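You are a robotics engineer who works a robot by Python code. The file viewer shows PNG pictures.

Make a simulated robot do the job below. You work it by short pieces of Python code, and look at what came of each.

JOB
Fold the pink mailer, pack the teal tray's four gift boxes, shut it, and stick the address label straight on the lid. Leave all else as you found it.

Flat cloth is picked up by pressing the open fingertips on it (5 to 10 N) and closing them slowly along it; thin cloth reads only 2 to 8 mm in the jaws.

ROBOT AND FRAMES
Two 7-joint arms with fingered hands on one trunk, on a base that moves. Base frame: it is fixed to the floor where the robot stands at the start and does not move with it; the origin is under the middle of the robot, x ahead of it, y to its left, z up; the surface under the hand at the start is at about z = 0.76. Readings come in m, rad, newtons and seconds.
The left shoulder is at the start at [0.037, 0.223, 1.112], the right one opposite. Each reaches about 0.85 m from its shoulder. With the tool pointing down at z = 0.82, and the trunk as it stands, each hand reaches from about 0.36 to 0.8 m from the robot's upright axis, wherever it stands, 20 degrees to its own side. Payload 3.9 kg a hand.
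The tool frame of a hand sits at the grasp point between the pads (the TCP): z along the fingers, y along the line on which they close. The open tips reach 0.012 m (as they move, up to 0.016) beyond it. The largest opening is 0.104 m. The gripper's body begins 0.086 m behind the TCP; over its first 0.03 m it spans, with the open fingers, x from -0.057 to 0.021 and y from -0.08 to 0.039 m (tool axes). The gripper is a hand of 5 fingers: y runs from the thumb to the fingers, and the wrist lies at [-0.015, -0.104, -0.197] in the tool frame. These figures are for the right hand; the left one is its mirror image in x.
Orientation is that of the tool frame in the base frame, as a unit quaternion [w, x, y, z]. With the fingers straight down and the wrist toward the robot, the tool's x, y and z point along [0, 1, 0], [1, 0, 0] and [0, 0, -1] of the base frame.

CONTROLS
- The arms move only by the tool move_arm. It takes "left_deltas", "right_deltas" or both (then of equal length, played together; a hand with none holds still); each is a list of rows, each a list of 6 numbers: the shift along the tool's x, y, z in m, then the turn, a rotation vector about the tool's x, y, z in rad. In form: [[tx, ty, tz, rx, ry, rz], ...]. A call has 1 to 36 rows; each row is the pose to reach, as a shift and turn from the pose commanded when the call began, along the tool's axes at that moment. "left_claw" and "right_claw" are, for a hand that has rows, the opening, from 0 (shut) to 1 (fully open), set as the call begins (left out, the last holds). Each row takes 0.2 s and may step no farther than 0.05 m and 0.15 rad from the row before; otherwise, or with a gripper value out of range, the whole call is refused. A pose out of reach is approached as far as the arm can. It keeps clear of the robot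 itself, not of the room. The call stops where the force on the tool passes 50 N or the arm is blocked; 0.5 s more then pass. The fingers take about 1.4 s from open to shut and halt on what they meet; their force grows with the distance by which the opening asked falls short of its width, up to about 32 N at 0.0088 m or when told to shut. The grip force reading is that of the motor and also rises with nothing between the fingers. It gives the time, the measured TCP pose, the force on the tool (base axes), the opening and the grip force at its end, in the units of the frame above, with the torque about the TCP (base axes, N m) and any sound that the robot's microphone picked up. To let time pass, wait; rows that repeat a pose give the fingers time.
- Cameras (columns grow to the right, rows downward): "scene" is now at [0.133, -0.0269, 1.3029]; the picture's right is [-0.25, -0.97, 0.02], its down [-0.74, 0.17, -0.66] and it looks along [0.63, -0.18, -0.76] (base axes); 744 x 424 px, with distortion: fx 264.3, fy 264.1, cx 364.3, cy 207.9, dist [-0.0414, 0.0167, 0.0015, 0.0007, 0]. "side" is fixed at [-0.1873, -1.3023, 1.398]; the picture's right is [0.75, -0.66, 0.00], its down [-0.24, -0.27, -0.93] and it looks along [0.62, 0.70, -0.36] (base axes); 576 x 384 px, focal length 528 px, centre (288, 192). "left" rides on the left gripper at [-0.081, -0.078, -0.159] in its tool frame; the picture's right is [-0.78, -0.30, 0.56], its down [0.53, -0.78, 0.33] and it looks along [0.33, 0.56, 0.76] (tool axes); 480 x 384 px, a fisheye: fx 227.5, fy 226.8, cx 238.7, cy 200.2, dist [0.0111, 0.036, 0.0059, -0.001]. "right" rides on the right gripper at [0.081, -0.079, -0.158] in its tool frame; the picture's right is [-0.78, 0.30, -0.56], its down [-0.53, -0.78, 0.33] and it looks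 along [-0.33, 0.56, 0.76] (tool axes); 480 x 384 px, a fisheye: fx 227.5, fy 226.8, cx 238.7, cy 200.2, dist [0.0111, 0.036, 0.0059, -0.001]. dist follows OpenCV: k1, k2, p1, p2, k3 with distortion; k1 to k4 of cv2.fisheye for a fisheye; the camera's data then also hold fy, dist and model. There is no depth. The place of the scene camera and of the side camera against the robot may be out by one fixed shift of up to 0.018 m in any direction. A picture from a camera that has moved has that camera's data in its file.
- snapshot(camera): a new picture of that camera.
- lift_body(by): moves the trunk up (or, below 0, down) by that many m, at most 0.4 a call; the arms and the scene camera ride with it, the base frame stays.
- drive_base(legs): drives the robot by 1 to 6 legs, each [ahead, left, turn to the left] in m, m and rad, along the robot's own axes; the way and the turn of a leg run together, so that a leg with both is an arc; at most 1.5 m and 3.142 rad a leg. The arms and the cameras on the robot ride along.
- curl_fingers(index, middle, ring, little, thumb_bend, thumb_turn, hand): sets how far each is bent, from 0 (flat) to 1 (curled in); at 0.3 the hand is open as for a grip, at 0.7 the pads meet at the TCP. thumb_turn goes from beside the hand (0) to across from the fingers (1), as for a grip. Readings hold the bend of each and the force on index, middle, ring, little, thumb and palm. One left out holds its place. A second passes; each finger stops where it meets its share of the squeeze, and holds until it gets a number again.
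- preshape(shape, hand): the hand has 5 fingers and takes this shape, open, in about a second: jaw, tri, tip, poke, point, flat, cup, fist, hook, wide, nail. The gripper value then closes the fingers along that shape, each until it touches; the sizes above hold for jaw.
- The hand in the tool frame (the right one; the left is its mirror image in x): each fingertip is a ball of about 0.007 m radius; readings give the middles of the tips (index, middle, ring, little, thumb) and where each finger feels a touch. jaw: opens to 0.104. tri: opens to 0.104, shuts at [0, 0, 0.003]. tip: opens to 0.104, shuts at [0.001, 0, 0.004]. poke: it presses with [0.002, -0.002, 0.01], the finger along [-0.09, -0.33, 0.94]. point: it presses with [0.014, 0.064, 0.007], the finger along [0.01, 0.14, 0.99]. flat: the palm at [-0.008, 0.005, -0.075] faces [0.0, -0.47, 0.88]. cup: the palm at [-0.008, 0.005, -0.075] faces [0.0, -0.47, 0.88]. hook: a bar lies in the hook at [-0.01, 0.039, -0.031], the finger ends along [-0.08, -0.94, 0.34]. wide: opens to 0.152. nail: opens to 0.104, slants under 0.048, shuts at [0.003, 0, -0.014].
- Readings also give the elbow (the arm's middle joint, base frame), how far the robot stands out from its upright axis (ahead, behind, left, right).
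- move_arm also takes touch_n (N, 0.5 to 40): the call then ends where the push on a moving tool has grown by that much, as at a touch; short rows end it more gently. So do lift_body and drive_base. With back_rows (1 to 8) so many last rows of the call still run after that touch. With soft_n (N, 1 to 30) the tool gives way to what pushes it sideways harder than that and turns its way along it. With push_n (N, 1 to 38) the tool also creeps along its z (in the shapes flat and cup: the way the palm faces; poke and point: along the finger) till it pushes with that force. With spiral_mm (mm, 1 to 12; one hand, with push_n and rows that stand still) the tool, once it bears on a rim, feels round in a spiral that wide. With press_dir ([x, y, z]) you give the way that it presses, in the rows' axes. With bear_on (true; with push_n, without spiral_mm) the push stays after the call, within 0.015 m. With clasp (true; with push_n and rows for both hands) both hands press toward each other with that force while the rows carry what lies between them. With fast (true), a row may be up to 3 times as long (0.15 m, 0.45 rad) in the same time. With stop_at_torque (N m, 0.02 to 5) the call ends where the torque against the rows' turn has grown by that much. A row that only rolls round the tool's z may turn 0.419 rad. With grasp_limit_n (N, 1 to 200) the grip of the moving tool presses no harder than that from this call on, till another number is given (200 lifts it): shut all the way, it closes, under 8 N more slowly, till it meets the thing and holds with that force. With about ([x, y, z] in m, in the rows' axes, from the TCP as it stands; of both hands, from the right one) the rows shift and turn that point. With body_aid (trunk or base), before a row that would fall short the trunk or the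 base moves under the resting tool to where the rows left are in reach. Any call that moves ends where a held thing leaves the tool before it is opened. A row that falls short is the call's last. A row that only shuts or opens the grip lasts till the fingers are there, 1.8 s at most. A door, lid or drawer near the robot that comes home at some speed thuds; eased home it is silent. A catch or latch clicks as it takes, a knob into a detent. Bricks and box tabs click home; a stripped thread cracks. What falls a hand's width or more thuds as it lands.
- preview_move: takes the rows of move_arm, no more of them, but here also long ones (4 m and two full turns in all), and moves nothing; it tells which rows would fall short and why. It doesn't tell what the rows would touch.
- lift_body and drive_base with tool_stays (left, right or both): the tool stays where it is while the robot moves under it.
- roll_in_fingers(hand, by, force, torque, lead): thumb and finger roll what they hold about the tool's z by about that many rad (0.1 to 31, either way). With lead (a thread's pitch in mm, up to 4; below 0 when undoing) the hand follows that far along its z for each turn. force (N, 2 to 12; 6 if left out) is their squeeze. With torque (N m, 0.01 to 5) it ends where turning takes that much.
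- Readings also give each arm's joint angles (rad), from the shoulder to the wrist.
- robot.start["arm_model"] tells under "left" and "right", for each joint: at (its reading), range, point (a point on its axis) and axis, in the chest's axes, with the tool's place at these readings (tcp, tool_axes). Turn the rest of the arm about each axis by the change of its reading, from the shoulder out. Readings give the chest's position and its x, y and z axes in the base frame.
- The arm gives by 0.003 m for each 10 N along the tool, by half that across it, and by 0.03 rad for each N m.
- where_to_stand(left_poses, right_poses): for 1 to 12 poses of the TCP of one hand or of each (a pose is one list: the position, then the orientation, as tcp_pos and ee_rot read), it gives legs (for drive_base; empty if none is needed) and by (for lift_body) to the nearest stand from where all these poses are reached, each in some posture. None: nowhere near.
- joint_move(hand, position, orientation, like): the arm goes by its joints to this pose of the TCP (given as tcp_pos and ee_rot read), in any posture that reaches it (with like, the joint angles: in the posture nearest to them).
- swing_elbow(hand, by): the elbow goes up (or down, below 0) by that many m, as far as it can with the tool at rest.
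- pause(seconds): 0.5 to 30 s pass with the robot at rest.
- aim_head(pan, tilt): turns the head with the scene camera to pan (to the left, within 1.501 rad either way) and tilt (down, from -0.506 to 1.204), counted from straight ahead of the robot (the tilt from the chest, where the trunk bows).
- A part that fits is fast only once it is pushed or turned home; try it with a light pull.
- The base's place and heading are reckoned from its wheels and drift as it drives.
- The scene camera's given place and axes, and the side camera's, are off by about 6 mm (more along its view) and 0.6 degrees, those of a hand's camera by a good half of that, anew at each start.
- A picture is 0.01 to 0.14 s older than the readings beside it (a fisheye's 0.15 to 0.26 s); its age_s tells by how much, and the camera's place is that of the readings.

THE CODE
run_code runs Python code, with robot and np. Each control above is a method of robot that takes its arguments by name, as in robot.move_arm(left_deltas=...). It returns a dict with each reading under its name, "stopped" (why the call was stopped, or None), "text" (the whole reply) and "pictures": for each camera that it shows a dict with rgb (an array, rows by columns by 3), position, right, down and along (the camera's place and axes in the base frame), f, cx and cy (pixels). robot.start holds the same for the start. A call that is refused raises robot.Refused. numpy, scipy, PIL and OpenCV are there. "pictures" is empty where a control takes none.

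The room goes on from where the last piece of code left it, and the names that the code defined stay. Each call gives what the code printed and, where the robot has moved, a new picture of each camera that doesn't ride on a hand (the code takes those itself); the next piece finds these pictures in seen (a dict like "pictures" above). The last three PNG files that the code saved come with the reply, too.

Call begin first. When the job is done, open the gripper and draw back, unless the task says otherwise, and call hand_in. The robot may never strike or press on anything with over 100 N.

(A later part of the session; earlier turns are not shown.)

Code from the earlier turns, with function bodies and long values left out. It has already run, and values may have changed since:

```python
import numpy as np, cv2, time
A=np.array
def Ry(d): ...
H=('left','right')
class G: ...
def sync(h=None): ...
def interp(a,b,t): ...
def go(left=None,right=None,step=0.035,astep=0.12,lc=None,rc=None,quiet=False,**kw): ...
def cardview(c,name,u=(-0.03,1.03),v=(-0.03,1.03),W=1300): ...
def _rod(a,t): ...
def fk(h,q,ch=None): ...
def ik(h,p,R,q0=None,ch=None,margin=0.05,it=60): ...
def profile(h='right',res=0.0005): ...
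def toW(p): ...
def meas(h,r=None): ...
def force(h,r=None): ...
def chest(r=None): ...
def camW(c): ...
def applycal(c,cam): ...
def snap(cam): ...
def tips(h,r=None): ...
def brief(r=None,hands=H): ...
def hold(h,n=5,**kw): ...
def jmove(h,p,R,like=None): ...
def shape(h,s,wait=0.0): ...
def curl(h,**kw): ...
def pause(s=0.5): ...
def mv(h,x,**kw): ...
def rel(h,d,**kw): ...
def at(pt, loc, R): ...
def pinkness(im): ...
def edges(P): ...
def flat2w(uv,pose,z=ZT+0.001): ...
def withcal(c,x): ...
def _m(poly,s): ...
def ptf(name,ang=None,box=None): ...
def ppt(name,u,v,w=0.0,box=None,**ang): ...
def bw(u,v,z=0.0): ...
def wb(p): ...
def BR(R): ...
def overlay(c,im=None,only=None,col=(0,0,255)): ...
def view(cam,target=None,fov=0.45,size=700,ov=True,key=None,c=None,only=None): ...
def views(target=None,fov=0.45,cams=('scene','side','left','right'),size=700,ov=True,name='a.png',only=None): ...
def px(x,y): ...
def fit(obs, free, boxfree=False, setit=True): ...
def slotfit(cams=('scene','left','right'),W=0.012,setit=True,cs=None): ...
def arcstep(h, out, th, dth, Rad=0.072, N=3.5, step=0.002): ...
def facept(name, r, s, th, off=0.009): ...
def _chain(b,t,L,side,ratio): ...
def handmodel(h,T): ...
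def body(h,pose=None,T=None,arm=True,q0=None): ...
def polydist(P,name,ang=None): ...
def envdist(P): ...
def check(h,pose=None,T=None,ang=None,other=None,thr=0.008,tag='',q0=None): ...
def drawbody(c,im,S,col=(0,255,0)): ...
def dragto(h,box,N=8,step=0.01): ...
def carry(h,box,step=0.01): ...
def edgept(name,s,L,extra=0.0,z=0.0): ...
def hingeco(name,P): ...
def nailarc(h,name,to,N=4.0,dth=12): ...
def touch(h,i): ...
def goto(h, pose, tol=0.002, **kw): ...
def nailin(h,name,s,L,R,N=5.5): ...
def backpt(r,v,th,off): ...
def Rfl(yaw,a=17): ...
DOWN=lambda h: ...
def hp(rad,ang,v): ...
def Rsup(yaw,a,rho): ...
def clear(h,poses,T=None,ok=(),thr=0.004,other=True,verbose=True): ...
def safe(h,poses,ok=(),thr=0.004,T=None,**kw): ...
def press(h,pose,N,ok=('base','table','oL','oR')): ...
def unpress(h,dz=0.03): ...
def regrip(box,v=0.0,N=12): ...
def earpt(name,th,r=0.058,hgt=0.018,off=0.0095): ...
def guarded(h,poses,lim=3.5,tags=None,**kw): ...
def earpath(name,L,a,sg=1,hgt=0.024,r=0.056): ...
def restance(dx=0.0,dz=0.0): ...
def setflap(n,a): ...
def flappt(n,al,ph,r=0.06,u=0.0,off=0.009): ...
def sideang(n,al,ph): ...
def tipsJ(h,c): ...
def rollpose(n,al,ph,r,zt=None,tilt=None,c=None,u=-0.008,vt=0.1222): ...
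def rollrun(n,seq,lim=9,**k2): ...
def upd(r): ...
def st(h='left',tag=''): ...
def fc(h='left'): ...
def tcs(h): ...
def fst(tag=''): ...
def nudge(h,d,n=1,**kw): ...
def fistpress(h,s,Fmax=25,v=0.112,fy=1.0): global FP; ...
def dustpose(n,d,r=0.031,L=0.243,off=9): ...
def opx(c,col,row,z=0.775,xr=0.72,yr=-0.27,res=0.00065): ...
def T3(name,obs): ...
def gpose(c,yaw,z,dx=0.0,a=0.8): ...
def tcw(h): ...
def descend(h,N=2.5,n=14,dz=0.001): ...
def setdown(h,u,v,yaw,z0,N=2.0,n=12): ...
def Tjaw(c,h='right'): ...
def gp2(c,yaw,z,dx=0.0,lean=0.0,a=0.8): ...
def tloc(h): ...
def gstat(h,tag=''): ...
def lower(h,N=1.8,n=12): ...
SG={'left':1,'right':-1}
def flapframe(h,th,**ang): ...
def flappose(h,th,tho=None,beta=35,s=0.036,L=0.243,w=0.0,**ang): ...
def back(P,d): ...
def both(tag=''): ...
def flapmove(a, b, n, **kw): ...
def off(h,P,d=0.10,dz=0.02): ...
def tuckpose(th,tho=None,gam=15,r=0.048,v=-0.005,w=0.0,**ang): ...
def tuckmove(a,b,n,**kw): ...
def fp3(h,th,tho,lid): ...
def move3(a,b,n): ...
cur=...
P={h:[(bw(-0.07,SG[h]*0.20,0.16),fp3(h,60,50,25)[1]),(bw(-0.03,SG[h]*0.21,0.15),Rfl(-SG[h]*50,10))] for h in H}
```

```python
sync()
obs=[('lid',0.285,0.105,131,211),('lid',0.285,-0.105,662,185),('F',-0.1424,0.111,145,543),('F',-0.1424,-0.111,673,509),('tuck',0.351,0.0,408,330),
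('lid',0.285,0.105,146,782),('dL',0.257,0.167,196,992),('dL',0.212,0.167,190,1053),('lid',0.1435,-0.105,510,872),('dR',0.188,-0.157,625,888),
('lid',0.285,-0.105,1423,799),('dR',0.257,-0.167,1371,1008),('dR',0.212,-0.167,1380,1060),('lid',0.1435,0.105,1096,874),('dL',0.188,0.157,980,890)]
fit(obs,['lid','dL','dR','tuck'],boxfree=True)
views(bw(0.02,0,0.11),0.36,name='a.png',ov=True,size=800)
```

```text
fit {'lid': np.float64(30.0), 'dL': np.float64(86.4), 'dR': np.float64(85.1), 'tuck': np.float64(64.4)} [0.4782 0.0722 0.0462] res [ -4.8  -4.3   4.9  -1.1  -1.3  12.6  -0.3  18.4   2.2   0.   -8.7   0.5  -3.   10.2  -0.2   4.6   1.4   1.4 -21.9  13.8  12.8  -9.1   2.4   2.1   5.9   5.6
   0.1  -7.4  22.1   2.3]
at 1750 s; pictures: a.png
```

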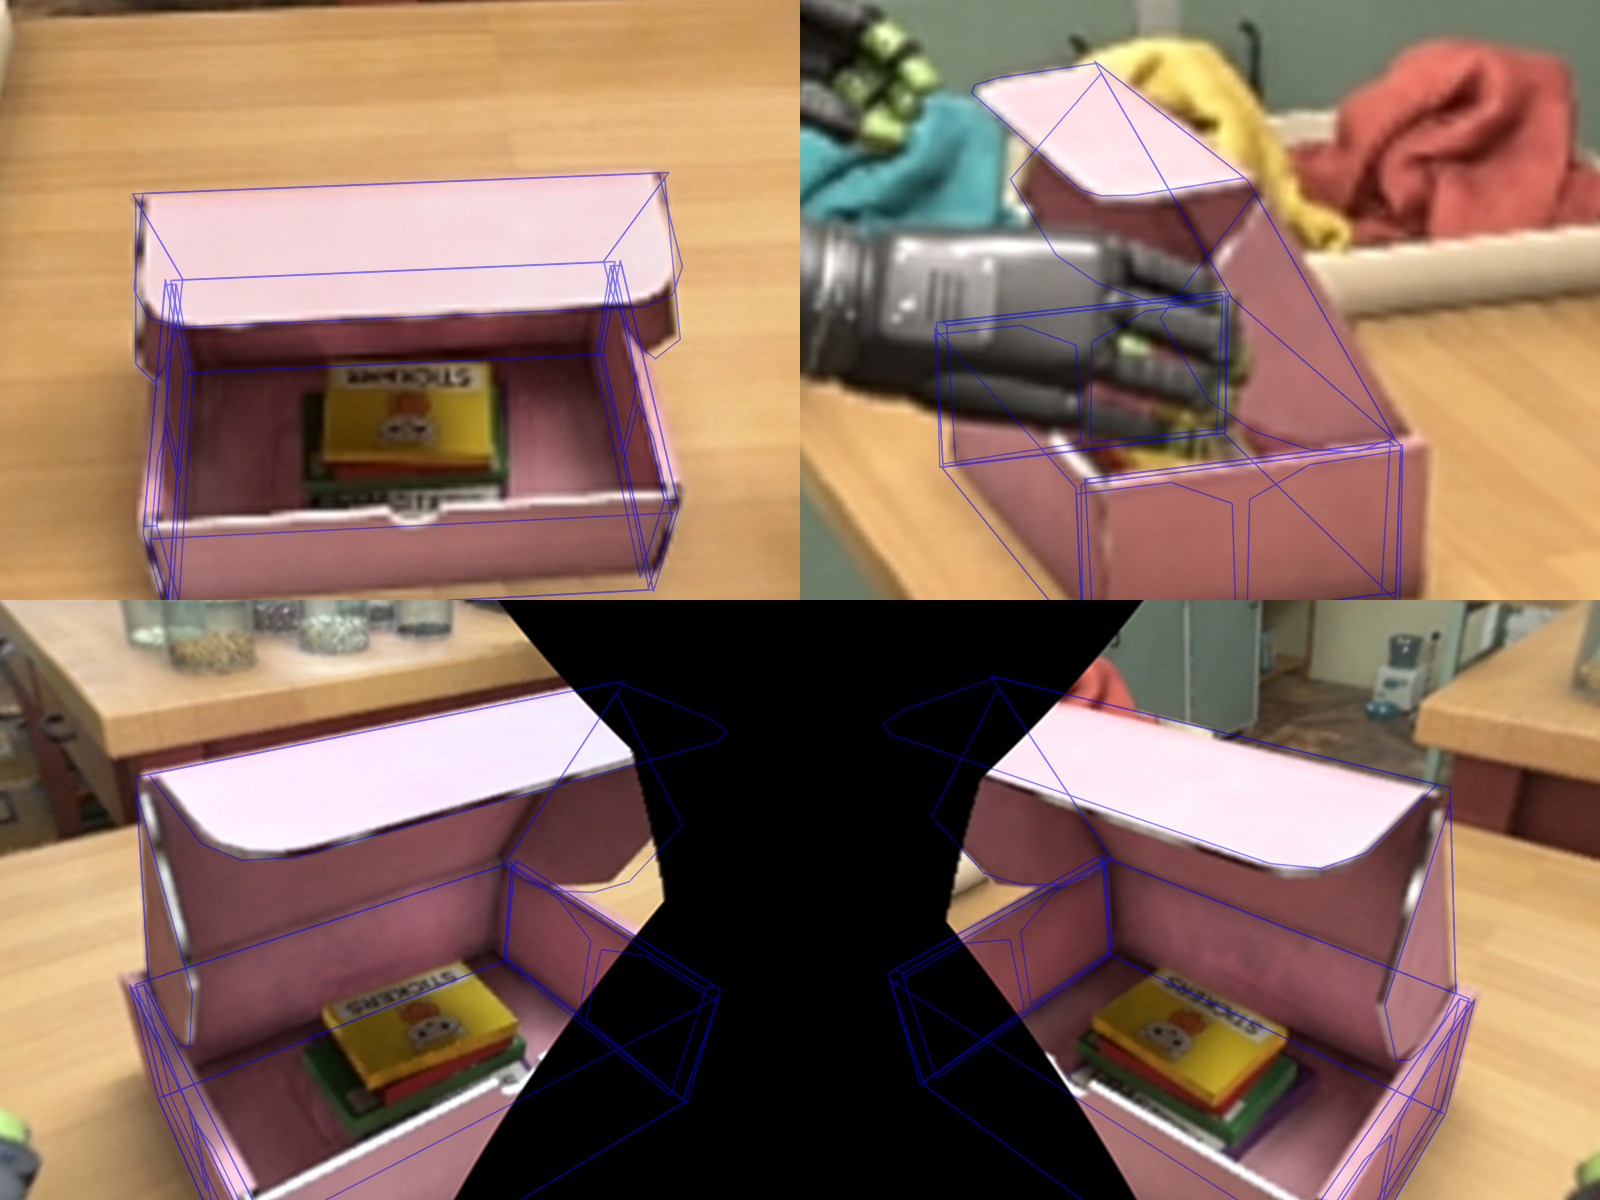

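```python
G.box=A([0.484,0.072,0.05])
P={}
for h in H:
    s=SG[h]
    P[h]=[(bw(0.0,s*0.21,0.19),fp3(h,62,50,2)[1]),(bw(0.02,s*0.20,0.19),flappose(h,25,beta=65,lid=2)[1]),(bw(0.0,s*0.19,0.15),Rfl(-s*15,5))]
    print(clear(h,P[h]))
for k in range(3):
    go(left=P['left'][k],right=P['right'][k],step=0.02,astep=0.09,quiet=True); print([np.round(G.r[h+'_joint angles'],2) for h in H],'reach' in G.r['text'])
    if 'reach' in G.r['text']: sync(); break
views(bw(-0.02,0,0.11),0.34,name='a.png',ov=False,size=800)
```

```text
clear left reach-ik -11
False
clear right 
True
!! left off by 0.0719 m 0.337 rad
!! right off by 0.0583 m 0.266 rad
[array([ 0.38,  0.84, -0.92,  2.51, -0.54, -1.56,  2.3 ]), array([ 0.66,  1.1 , -1.05,  2.47, -0.21, -1.34,  2.44])] True
at 1751 s; pictures: scene, side, a.png
```

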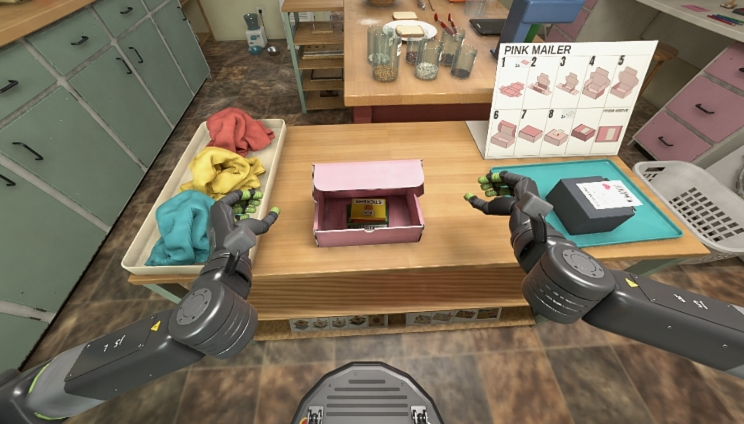

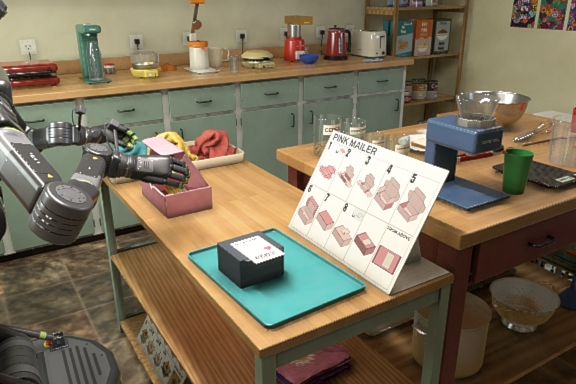

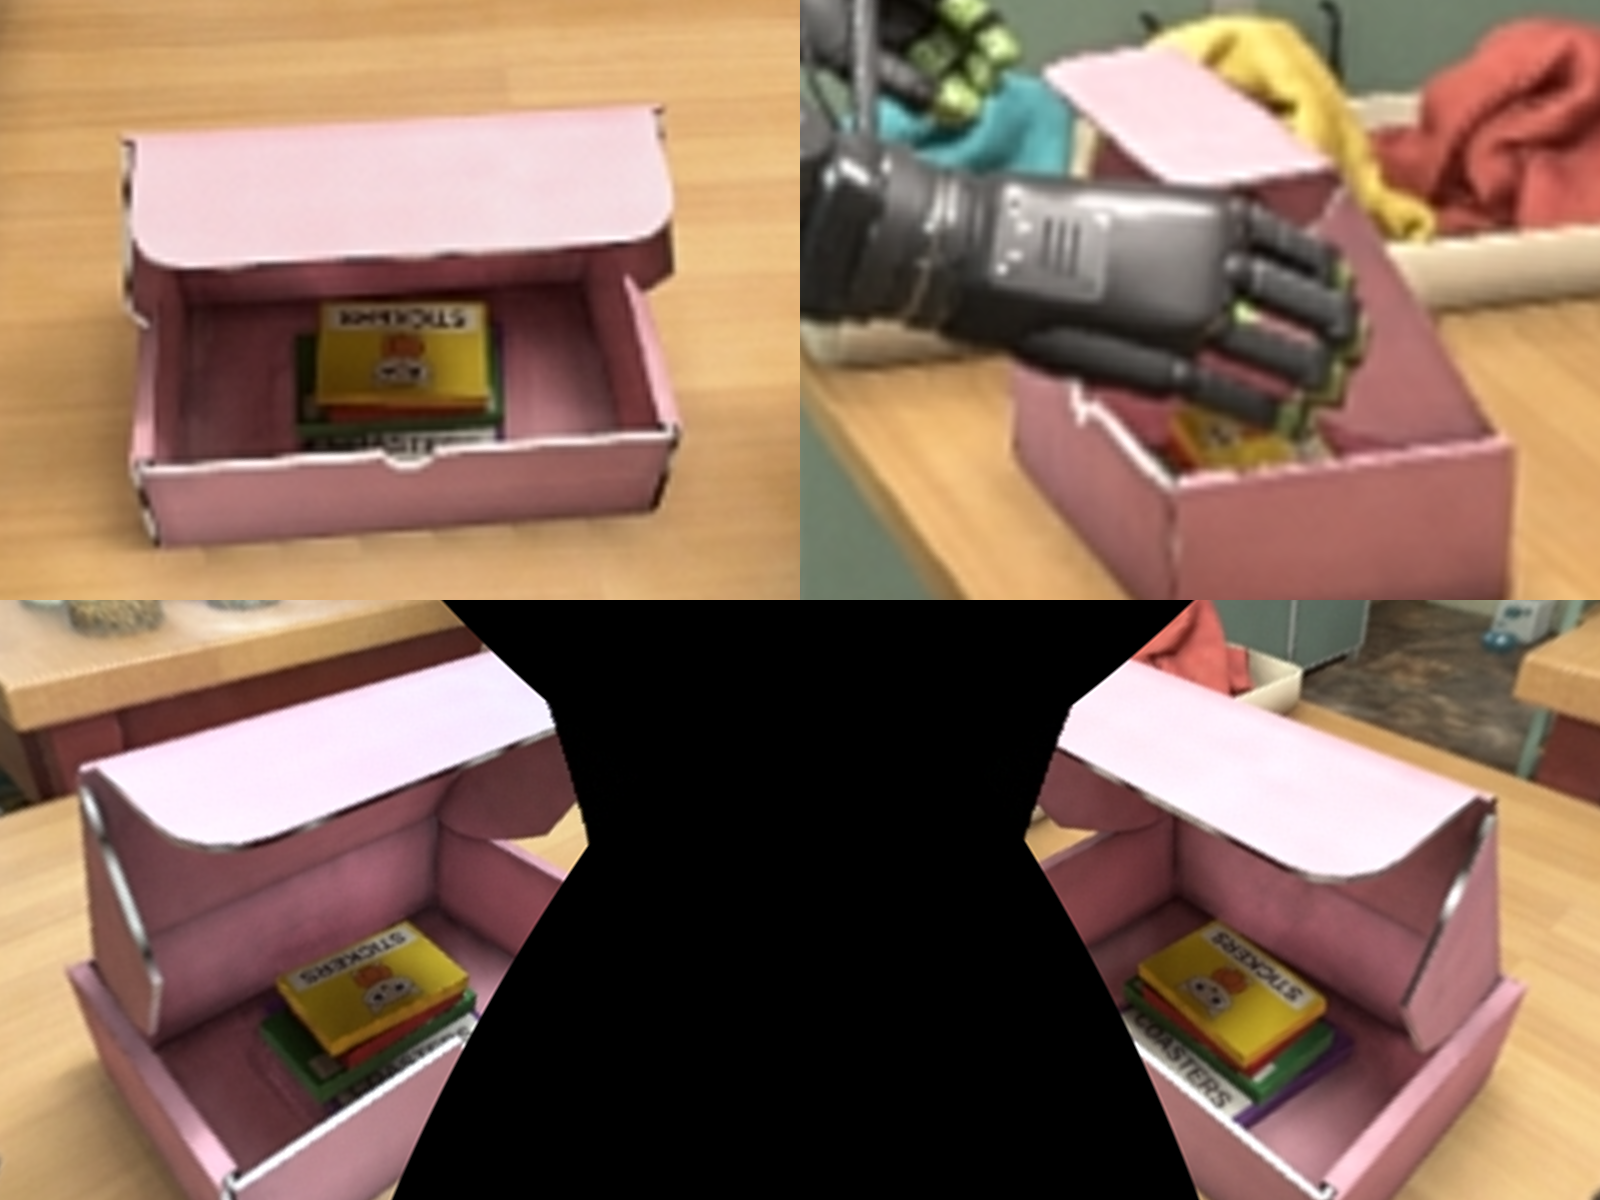

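```python
sync()
P1={h:(G.cmd[h][0]+A([0.085,SG[h]*0.005,0.0]),G.cmd[h][1]) for h in H}
for h in H: print(clear(h,[P1[h]]))
go(left=P1['left'],right=P1['right'],step=0.02,quiet=True); print([np.round(G.r[h+'_joint angles'],2) for h in H],'reach' in G.r['text'])
for h in H:
    s=SG[h]
    P[h]=[(bw(0.05,s*0.21,0.18),fp3(h,62,50,2)[1]),(bw(0.05,s*0.20,0.18),flappose(h,25,beta=65,lid=2)[1]),(bw(0.02,s*0.19,0.15),Rfl(-s*15,5))]
    print(clear(h,P[h]))
for k in range(3):
    go(left=P['left'][k],right=P['right'][k],step=0.02,astep=0.09,quiet=True); print([np.round(G.r[h+'_joint angles'],2) for h in H],'reach' in G.r['text'])
    if 'reach' in G.r['text']: sync(); break
views(bw(-0.02,0,0.11),0.34,name='a.png',ov=False,size=800)
```

```text
clear left reach-ik -5
False
clear right 
True
[array([ 0.55,  0.78, -0.86,  2.26, -0.38, -1.42,  2.28]), array([ 0.81,  0.99, -1.03,  2.19, -0.09, -1.19,  2.36])] False
clear left 
True
clear right 
True
[array([ 0.77,  0.8 , -0.72,  2.18,  0.25, -1.52,  2.05]), array([ 1.01,  0.93, -1.  ,  2.09,  0.39, -1.31,  2.16])] False
[array([ 0.98,  0.83, -0.77,  2.03,  0.68, -1.48,  1.48]), array([ 1.22,  0.91, -1.06,  1.93,  0.81, -1.26,  1.49])] False
[array([ 1.08,  0.88, -0.94,  2.05,  0.81, -1.34,  0.78]), array([ 1.31,  0.94, -1.23,  1.95,  0.94, -1.13,  0.74])] False
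at 1759 s; pictures: scene, side, a.png
```

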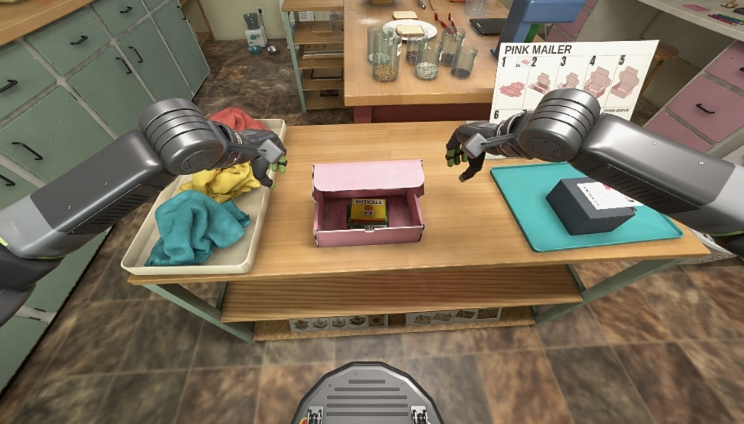

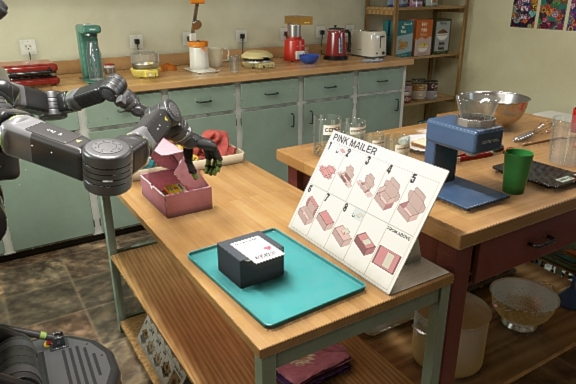

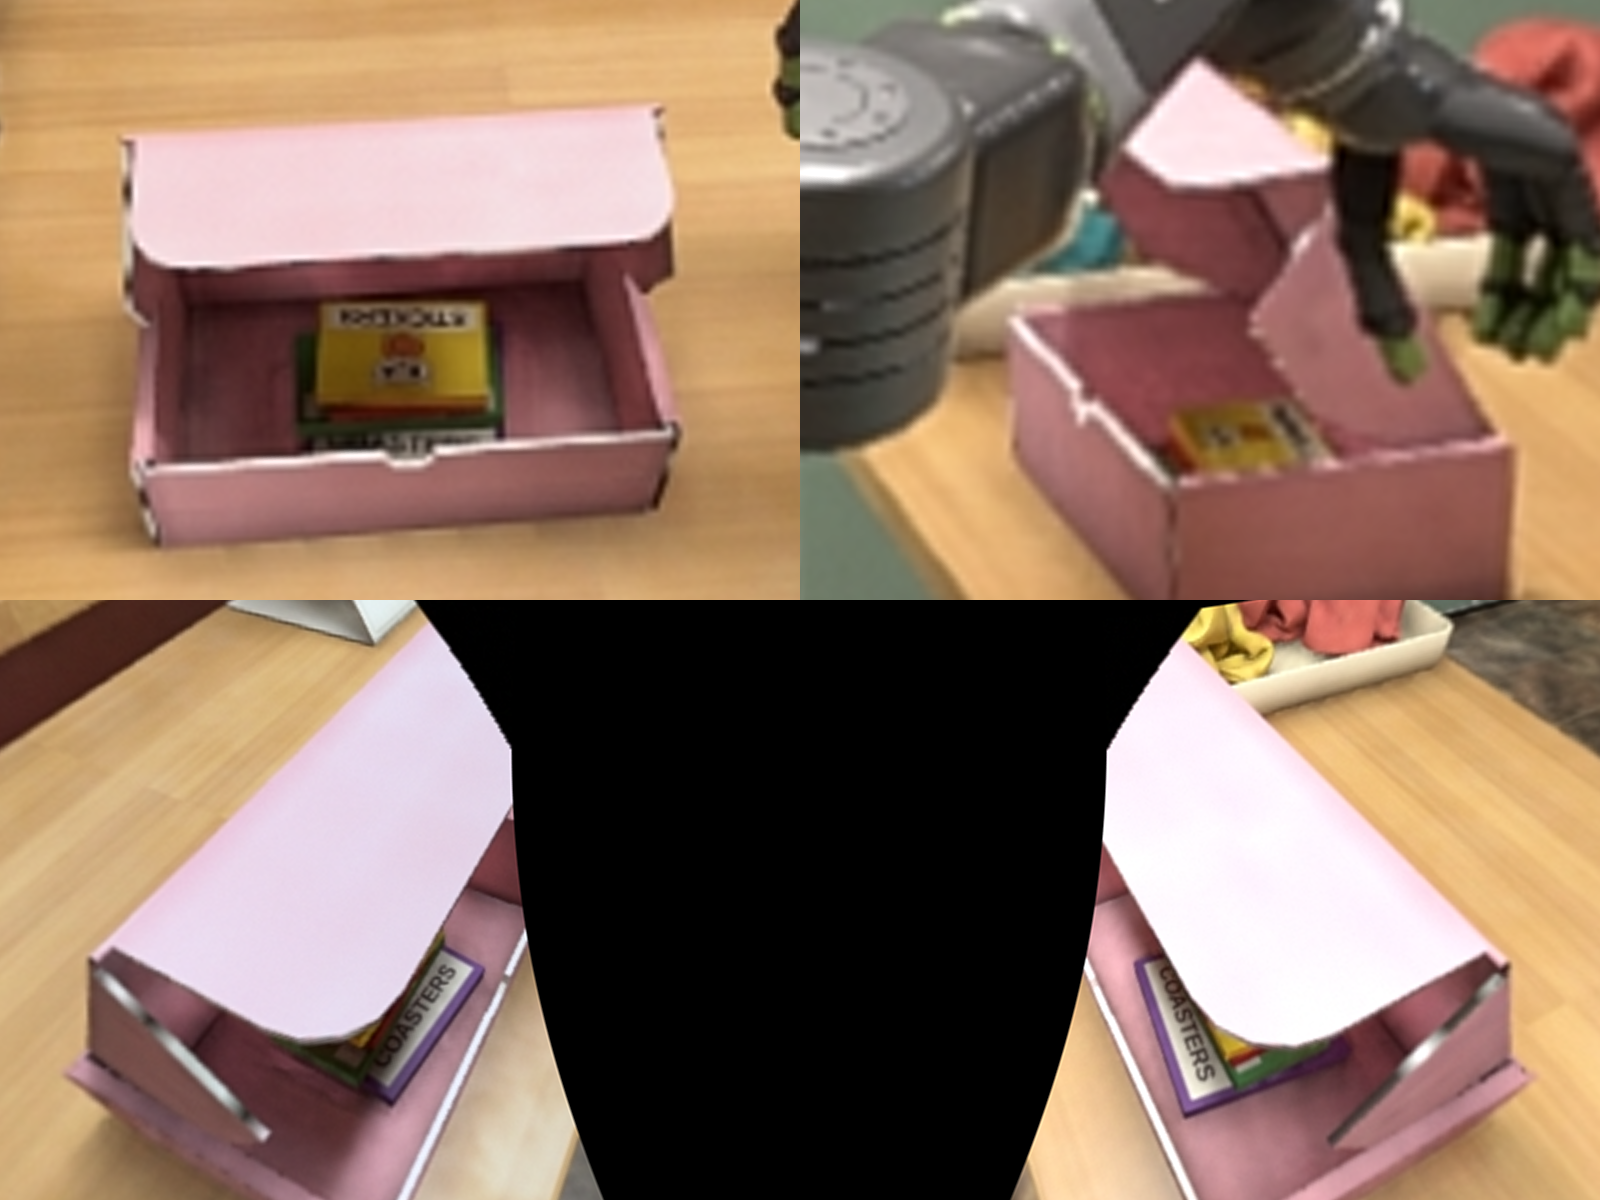

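```python
G.ang.update(lid=31,dL=88,dR=88,tuck=64)
def phi2lid(phi): return phi+(90-G.ang['B'])
def cornerpose(phi,th,l=0.112,r=0.043,v=0.0,c=None,pitch=None):
    kw=dict(lid=phi2lid(phi),tuck=th)
    F=ppt('lid',0.1435+l,v,-0.0091,**kw); T=ppt('tuck',0.285+r,v,-0.0095,**kw); d=wb(F)-wb(T); dist=np.linalg.norm(d)
    if c is None: c=(dist-0.015)/0.104
    a=np.degrees(np.arctan2(d[2],d[0]))+np.degrees(0.001/dist) if pitch is None else pitch
    R=Rfl(0,a)
    return at(F,[0,0.007+0.052*c,0.004],R),c,a
Lobs=(bw(0.04,0.19,0.065),Rfl(-55,0))
hold('left',4,left_claw=0.05)
safe('left',[(bw(0.04,0.195,0.12),Lobs[1]),Lobs]); print(np.round(G.r['left_joint angles'],2))
q=A(G.r['right_joint angles'])
for phi,th,kw in ((30,64,dict(c=1.0,pitch=-3,l=0.118)),(45,64,dict(c=1.0,pitch=-3,l=0.116)),(58,64,dict(c=1.0,pitch=-3,l=0.114)),(58,64,{}),(58,86,{}),(58,108,{}),(67,108,{}),(67,106,dict(c=0.43,pitch=10)),(90,90,dict(c=0.43,pitch=5))):
    P_,c,a=cornerpose(phi,th,**kw)
    q=check('right',P_,T=Tjaw(c),ang=dict(lid=phi2lid(phi),tuck=th),other=body('left'),tag='%d %d c=%.2f a=%.0f'%(phi,th,c,a),q0=q)
views(bw(-0.02,0,0.11),0.34,name='a.png',ov=True,size=800)
```

```text
[ 1.05  0.84 -1.01  1.64  1.35 -1.04 -0.28]
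30 64 c=1.00 a=-3 right ik 0mm 0.00 [ 1.7  0.4 -1.6  1.9  1.1 -1.5  1.5]  lid[middle3 0,index3 1,ring3 4] other[cam-cam 139]
45 64 c=1.00 a=-3 right ik 0mm 0.00 [ 1.8  0.4 -1.7  2.   1.1 -1.5  1.7]  lid[middle3 0,index3 1,ring3 4] other[cam-cam 134]
58 64 c=1.00 a=-3 right ik 0mm 0.00 [ 1.8  0.4 -1.8  2.1  1.  -1.4  1.7]  lid[middle3 1,index3 1,ring3 4] other[cam-cam 129]
58 64 c=0.54 a=6 right ik 0mm 0.00 [ 1.8  0.4 -1.8  2.1  0.8 -1.5  1.8]  lid[middle3 0,index3 1,ring3 4] tuck[thumb3 1] other[cam-cam 119]
58 86 c=0.49 a=20 right ik 0mm 0.00 [ 1.6  0.3 -1.8  2.2  0.4 -1.6  1.9]  lid[middle3 0,index3 1,ring3 4] tuck[thumb3 1] other[cam-cam 126]
58 108 c=0.42 a=33 right ik 0mm 0.00 [ 1.3  0.4 -1.7  2.2 -0.1 -1.8  1.7]  lid[middle3 0,index3 1,ring3 3] tuck[thumb3 1] other[cam-cam 138]
67 108 c=0.42 a=42 right ik 0mm 0.00 [ 0.8  0.4 -1.4  2.2 -0.6 -1.6  1.4]  F[thumb3 6] lid[middle3 1,index3 1,ring3 3] tuck[thumb3 1] other[index3-index1 156]
67 106 c=0.43 a=10 right ik 0mm 0.00 [ 1.1  0.3 -1.2  2.1  0.3 -1.8  1.3]  lid[middle3 1,index3 1,ring3 4] other[cam-cam 119]
90 90 c=0.43 a=5 right ik 0mm 0.00 [ 1.2  0.4 -1.5  2.1  0.5 -1.7  1.5]  lid[middle3 0,index3 1,ring3 5] other[cam-cam 113]
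at 1763 s; pictures: scene, side, a.png
```

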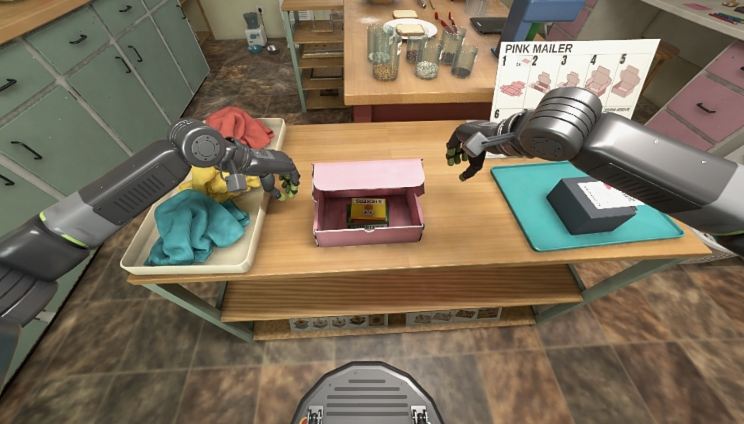

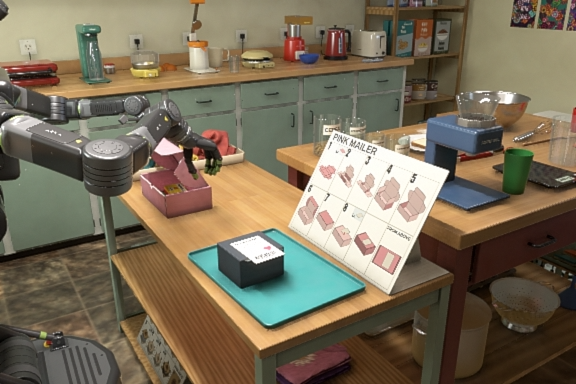

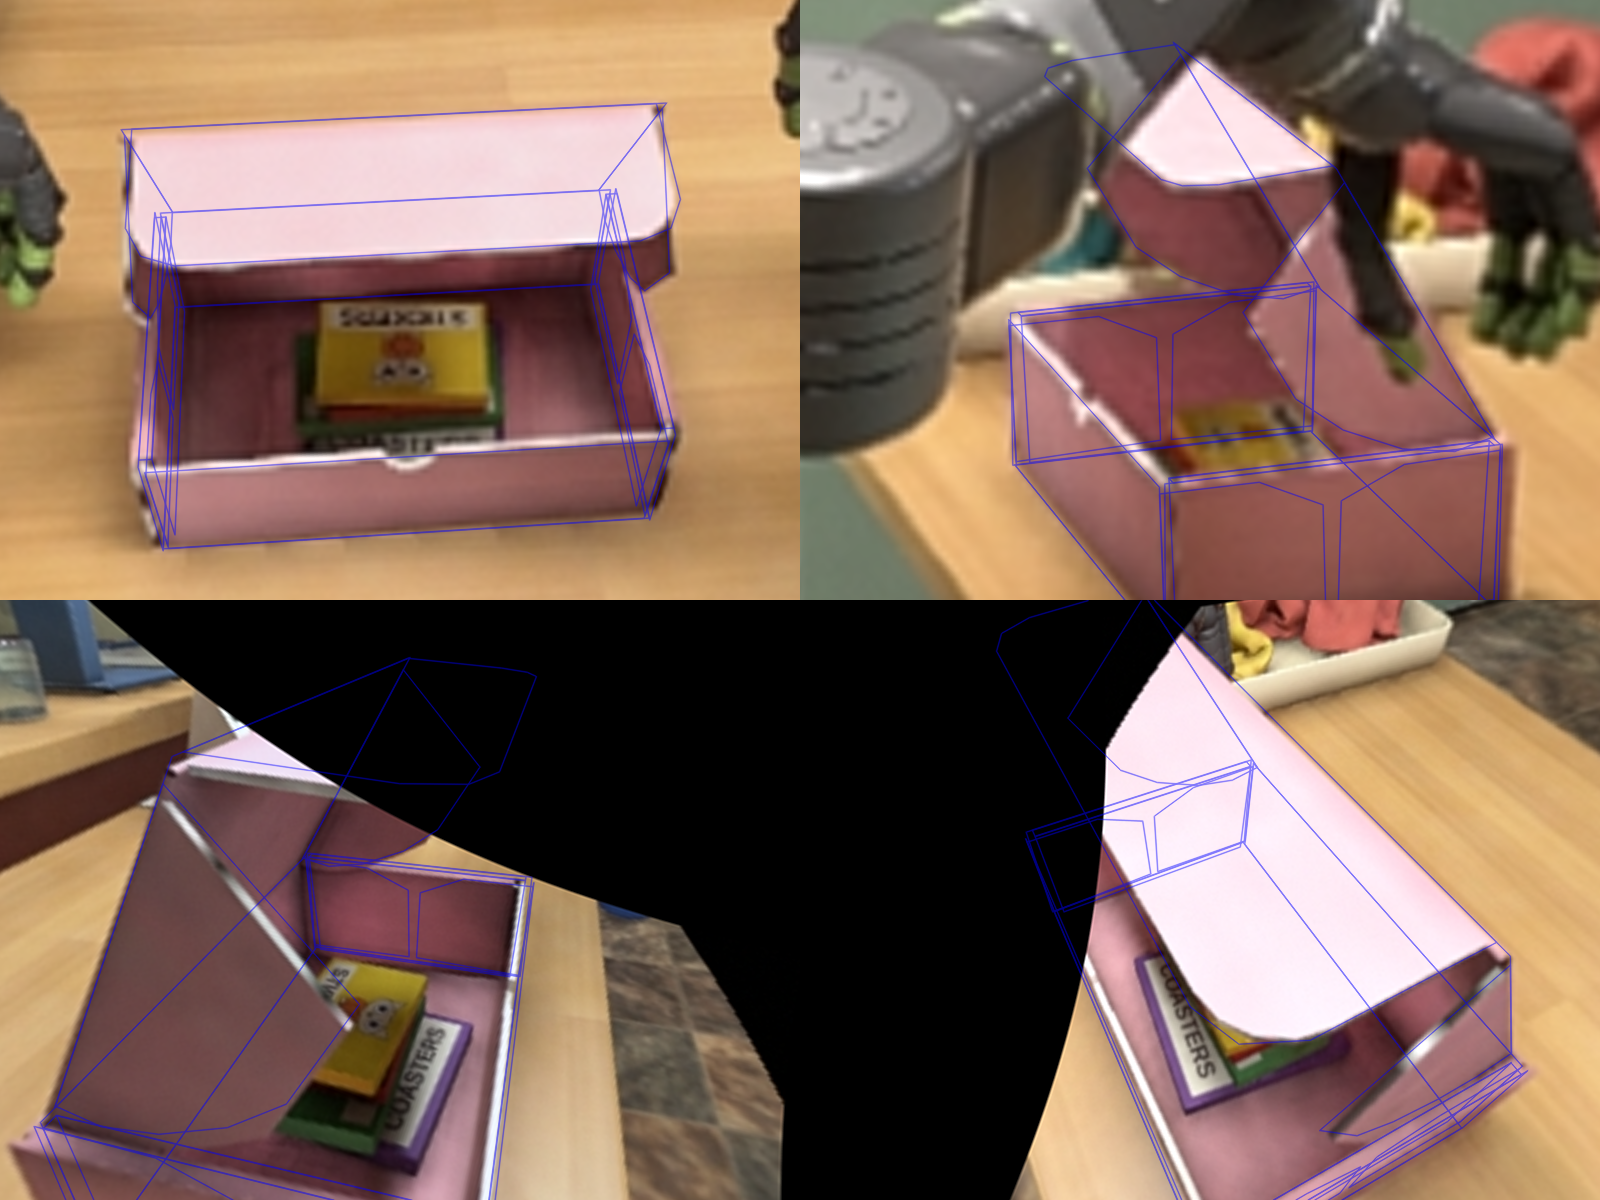

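```python
G.box=G.box+A([0.002,0,0]); h='right'
def cornerpose(phi,th,l=0.112,r=0.043,v=0.0,c=None,pitch=None,gam=8,gap=0.0):
    kw=dict(lid=phi2lid(phi),tuck=th)
    F=ppt('lid',0.1435+l,v,-0.0091-0.001-gap,**kw); T=ppt('tuck',0.285+r,v,-0.0095,**kw); d=wb(F)-wb(T); dist=np.linalg.norm(d)
    if c is None: c=(dist-0.015)/0.104
    a=np.degrees(np.arctan2(d[2],d[0]))+np.degrees(0.001/dist) if pitch is None else pitch
    R=Rfl(0,a)@Ry(gam)
    return at(F,[0,0.007+0.052*c,0.004],R),c,a
Pa=cornerpose(30,64,l=0.118,c=1.0,pitch=-3,gap=0.012)[0]; print(wb(Pa[0]),Pa[1][:,2])
up=(Pa[0]+A([0,0,0.05]),Pa[1])
safe(h,[(bw(0.0,-0.19,0.23),Pa[1]),up],rc=1.0); print(np.round(G.r[h+'_joint angles'],2))
safe(h,[Pa],thr=0.002,step=0.012); print(np.round(G.r[h+'_joint angles'],2)); both()
for phi in (29,27,25):pass
for gap in (0.009,0.006,0.004,0.002,0.0,-0.002,-0.004):
    mv(h,cornerpose(30,64,l=0.118,c=1.0,pitch=-3,gap=gap)[0],quiet=True); ff=G.r[h+'_finger forces']; print(gap,ff,tcs(h))
    if sum(ff[:4])>0.6: break
views(bw(-0.02,0,0.12),0.36,name='a.png',ov=True,size=700)
```

```text
[-0.0258 -0.0006  0.1933] [-0.0587  0.1364 -0.9889]
[ 1.57  0.4  -1.22  1.9   1.02 -1.66  1.37]
[ 1.49  0.42 -1.3   1.93  0.94 -1.59  1.4 ]
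 l ff=[0.1, 0.0, 0.1, 0.0, 0.0, 0.0] F=[ 0.6 -0.4 -0.9] w=0.0056 | r ff=[0.0, 0.0, 0.1, 0.0, 0.0, 0.1] F=[-0.8 -0.8  0.2] w=0.1025
0.009 [0.1, 0.0, 0.0, 0.1, 0.2, 0.1] []
0.006 [0.0, 0.1, 0.1, 0.0, 0.0, 0.0] []
0.004 [0.0, 0.0, 0.0, 0.0, 0.0, 0.0] []
0.002 [0.0, 0.0, 0.1, 0.1, 0.0, 0.0] []
0.0 [0.0, 0.0, 0.0, 0.0, 0.0, 0.0] []
-0.002 [0.2, 0.5, 0.3, 0.1, 0.0, 0.1] [None, [0.0146, -0.0123, 0.1751], None, None, None]
at 1771 s; pictures: scene, side, a.png
```

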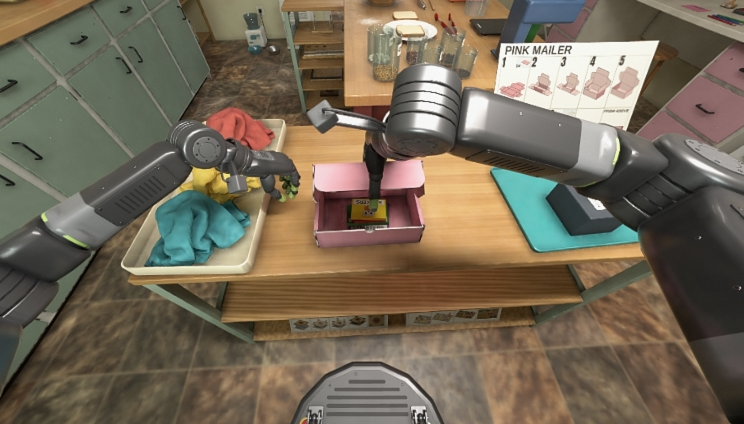

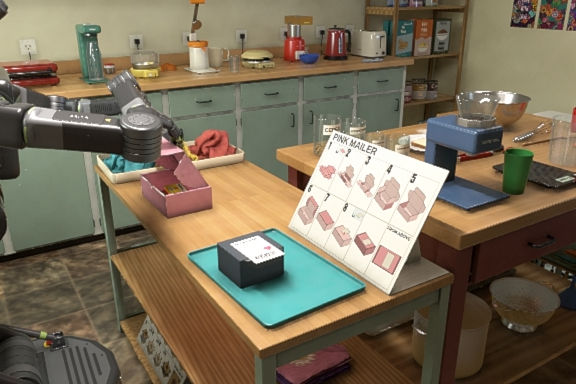

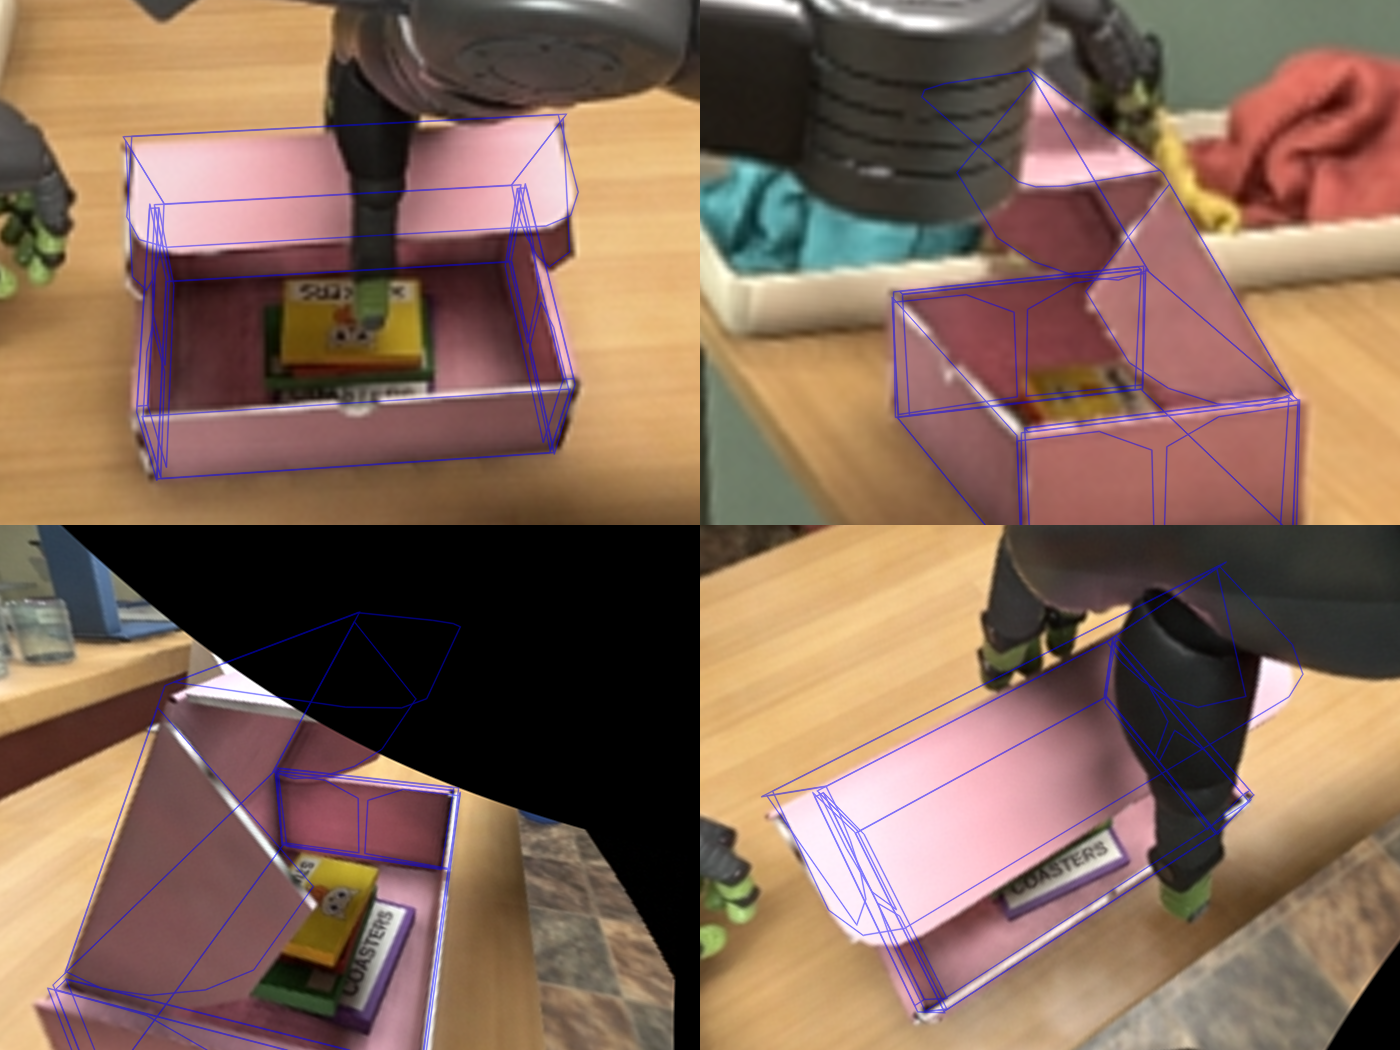

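```python
def lA(phi): return 0.118-0.004*(phi-31)/27
for a,b in ((31,40),(40,49),(49,57)):
    mv(h,[cornerpose(p,64,l=lA(p),c=1.0,pitch=-3)[0] for p in np.linspace(a,b,5)[1:]],quiet=True)
    print(b,G.r[h+'_finger forces'],np.round(force(h),1),tcs(h))
    if np.linalg.norm(force(h))>8: print('halt'); break
G.ang['lid']=phi2lid(b-1); print(np.round(G.r[h+'_joint angles'],2))
views(bw(-0.02,0,0.10),0.34,name='a.png',ov=True,size=800)
```

```text
40 [0.1, 1.2, 0.0, 0.1, 0.0, 0.0] [ 0.8 -0.5  0.9] [None, [0.0006, -0.0152, 0.1656], None, None, None]
49 [0.0, 2.1, 0.0, 0.0, 0.1, 0.0] [0.8 0.1 2.4] [None, [-0.011, -0.0131, 0.1523], None, None, None]
57 [0.0, 2.2, 0.4, 0.0, 0.0, 0.0] [ 1.5 -0.4  2.1] [None, [-0.02, -0.0134, 0.1383], None, None, None]
[ 1.4   0.46 -1.35  2.12  0.83 -1.63  1.54]
at 1775 s; pictures: scene, side, a.png
```

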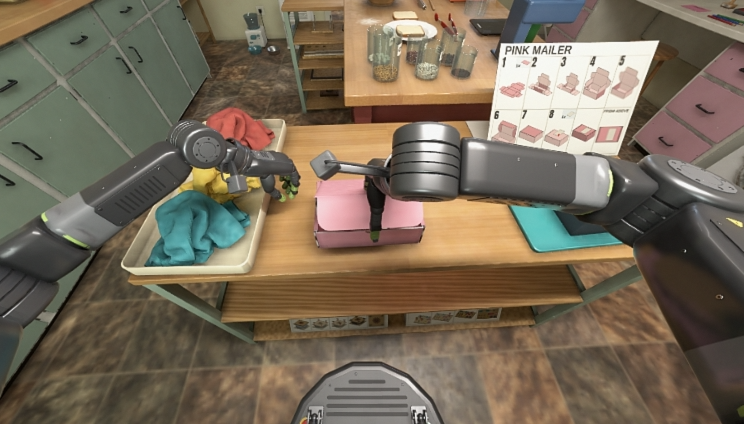

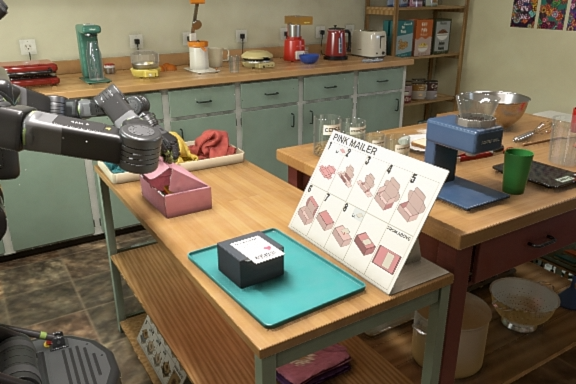

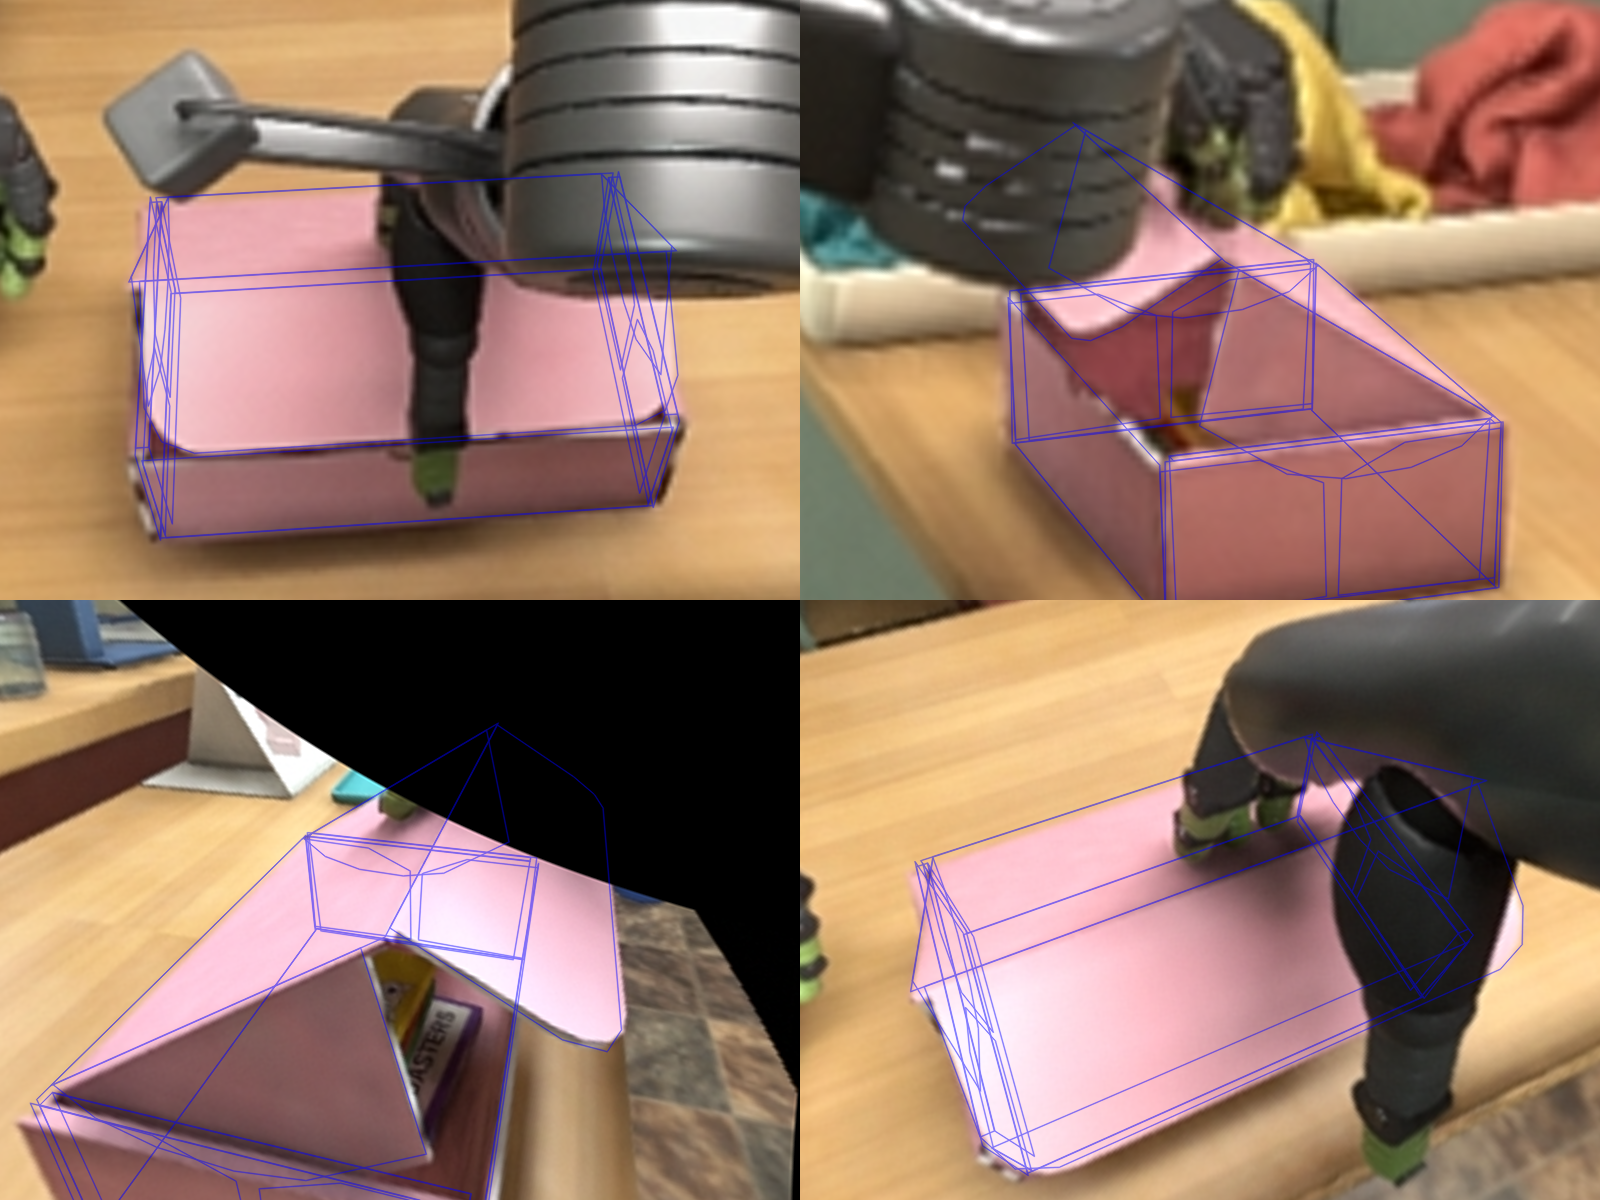

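```python
PHI=57
def clawstep(Pa,Pb,c):
    mv(h,interp(Pa,Pb,0.35),quiet=True); mv(h,[interp(Pa,Pb,0.9),Pb],rc=float(c),quiet=True)
Pc=G.cmd[h]
_,cB,aB=cornerpose(PHI,64,l=0.114); print(cB,aB)
for c,a in zip(np.linspace(1.0,cB,8)[1:],np.linspace(-3,aB,8)[1:]):
    Pn=cornerpose(PHI,64,l=0.114,c=c,pitch=a)[0]; clawstep(Pc,Pn,c); Pc=Pn
    print(round(c,2),G.r[h+'_finger forces'],np.round(force(h),1),tcs(h))
views(bw(-0.04,0,0.10),0.3,name='a.png',ov=True,size=700,cams=('left','right'))
```

```text
0.5357099707208673 6.8957497772096605
0.93 [0.1, 1.6, 0.3, 0.1, 0.1, 0.1] [0.7 0.5 1.2] [None, [-0.0189, -0.012, 0.1376], None, None, None]
0.87 [0.7, 1.2, 0.2, 0.0, 0.0, 0.0] [2.1 0.3 1.9] [[-0.0232, 0.003, 0.1385], [-0.0192, -0.0152, 0.1365], None, None, None]
0.8 [0.3, 0.9, 0.3, 0.0, 0.0, 0.0] [1.1 0.5 1.2] [None, [-0.0196, -0.0148, 0.1363], [-0.0236, -0.03, 0.1395], None, None]
0.73 [0.1, 1.3, 0.1, 0.1, 0.0, 0.0] [ 0.7 -0.2  1.4] [None, [-0.0177, -0.0138, 0.1351], None, None, None]
0.67 [0.1, 0.9, 0.3, 0.0, 0.1, 0.1] [-0.2 -0.   1.2] [None, [-0.0176, -0.0147, 0.1352], None, None, None]
0.6 [0.0, 0.7, 0.1, 0.0, 0.0, 0.0] [ 1.2 -0.3  0.1] [None, [-0.0166, -0.0163, 0.1342], None, None, None]
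0.54 [0.2, 1.5, 0.1, 0.0, 1.1, 0.0] [-0.   0.1  1.4] [None, [-0.0171, -0.015, 0.134], None, None, [-0.0822, -0.0034, 0.1308]]
at 1786 s; pictures: scene, side, a.png
```

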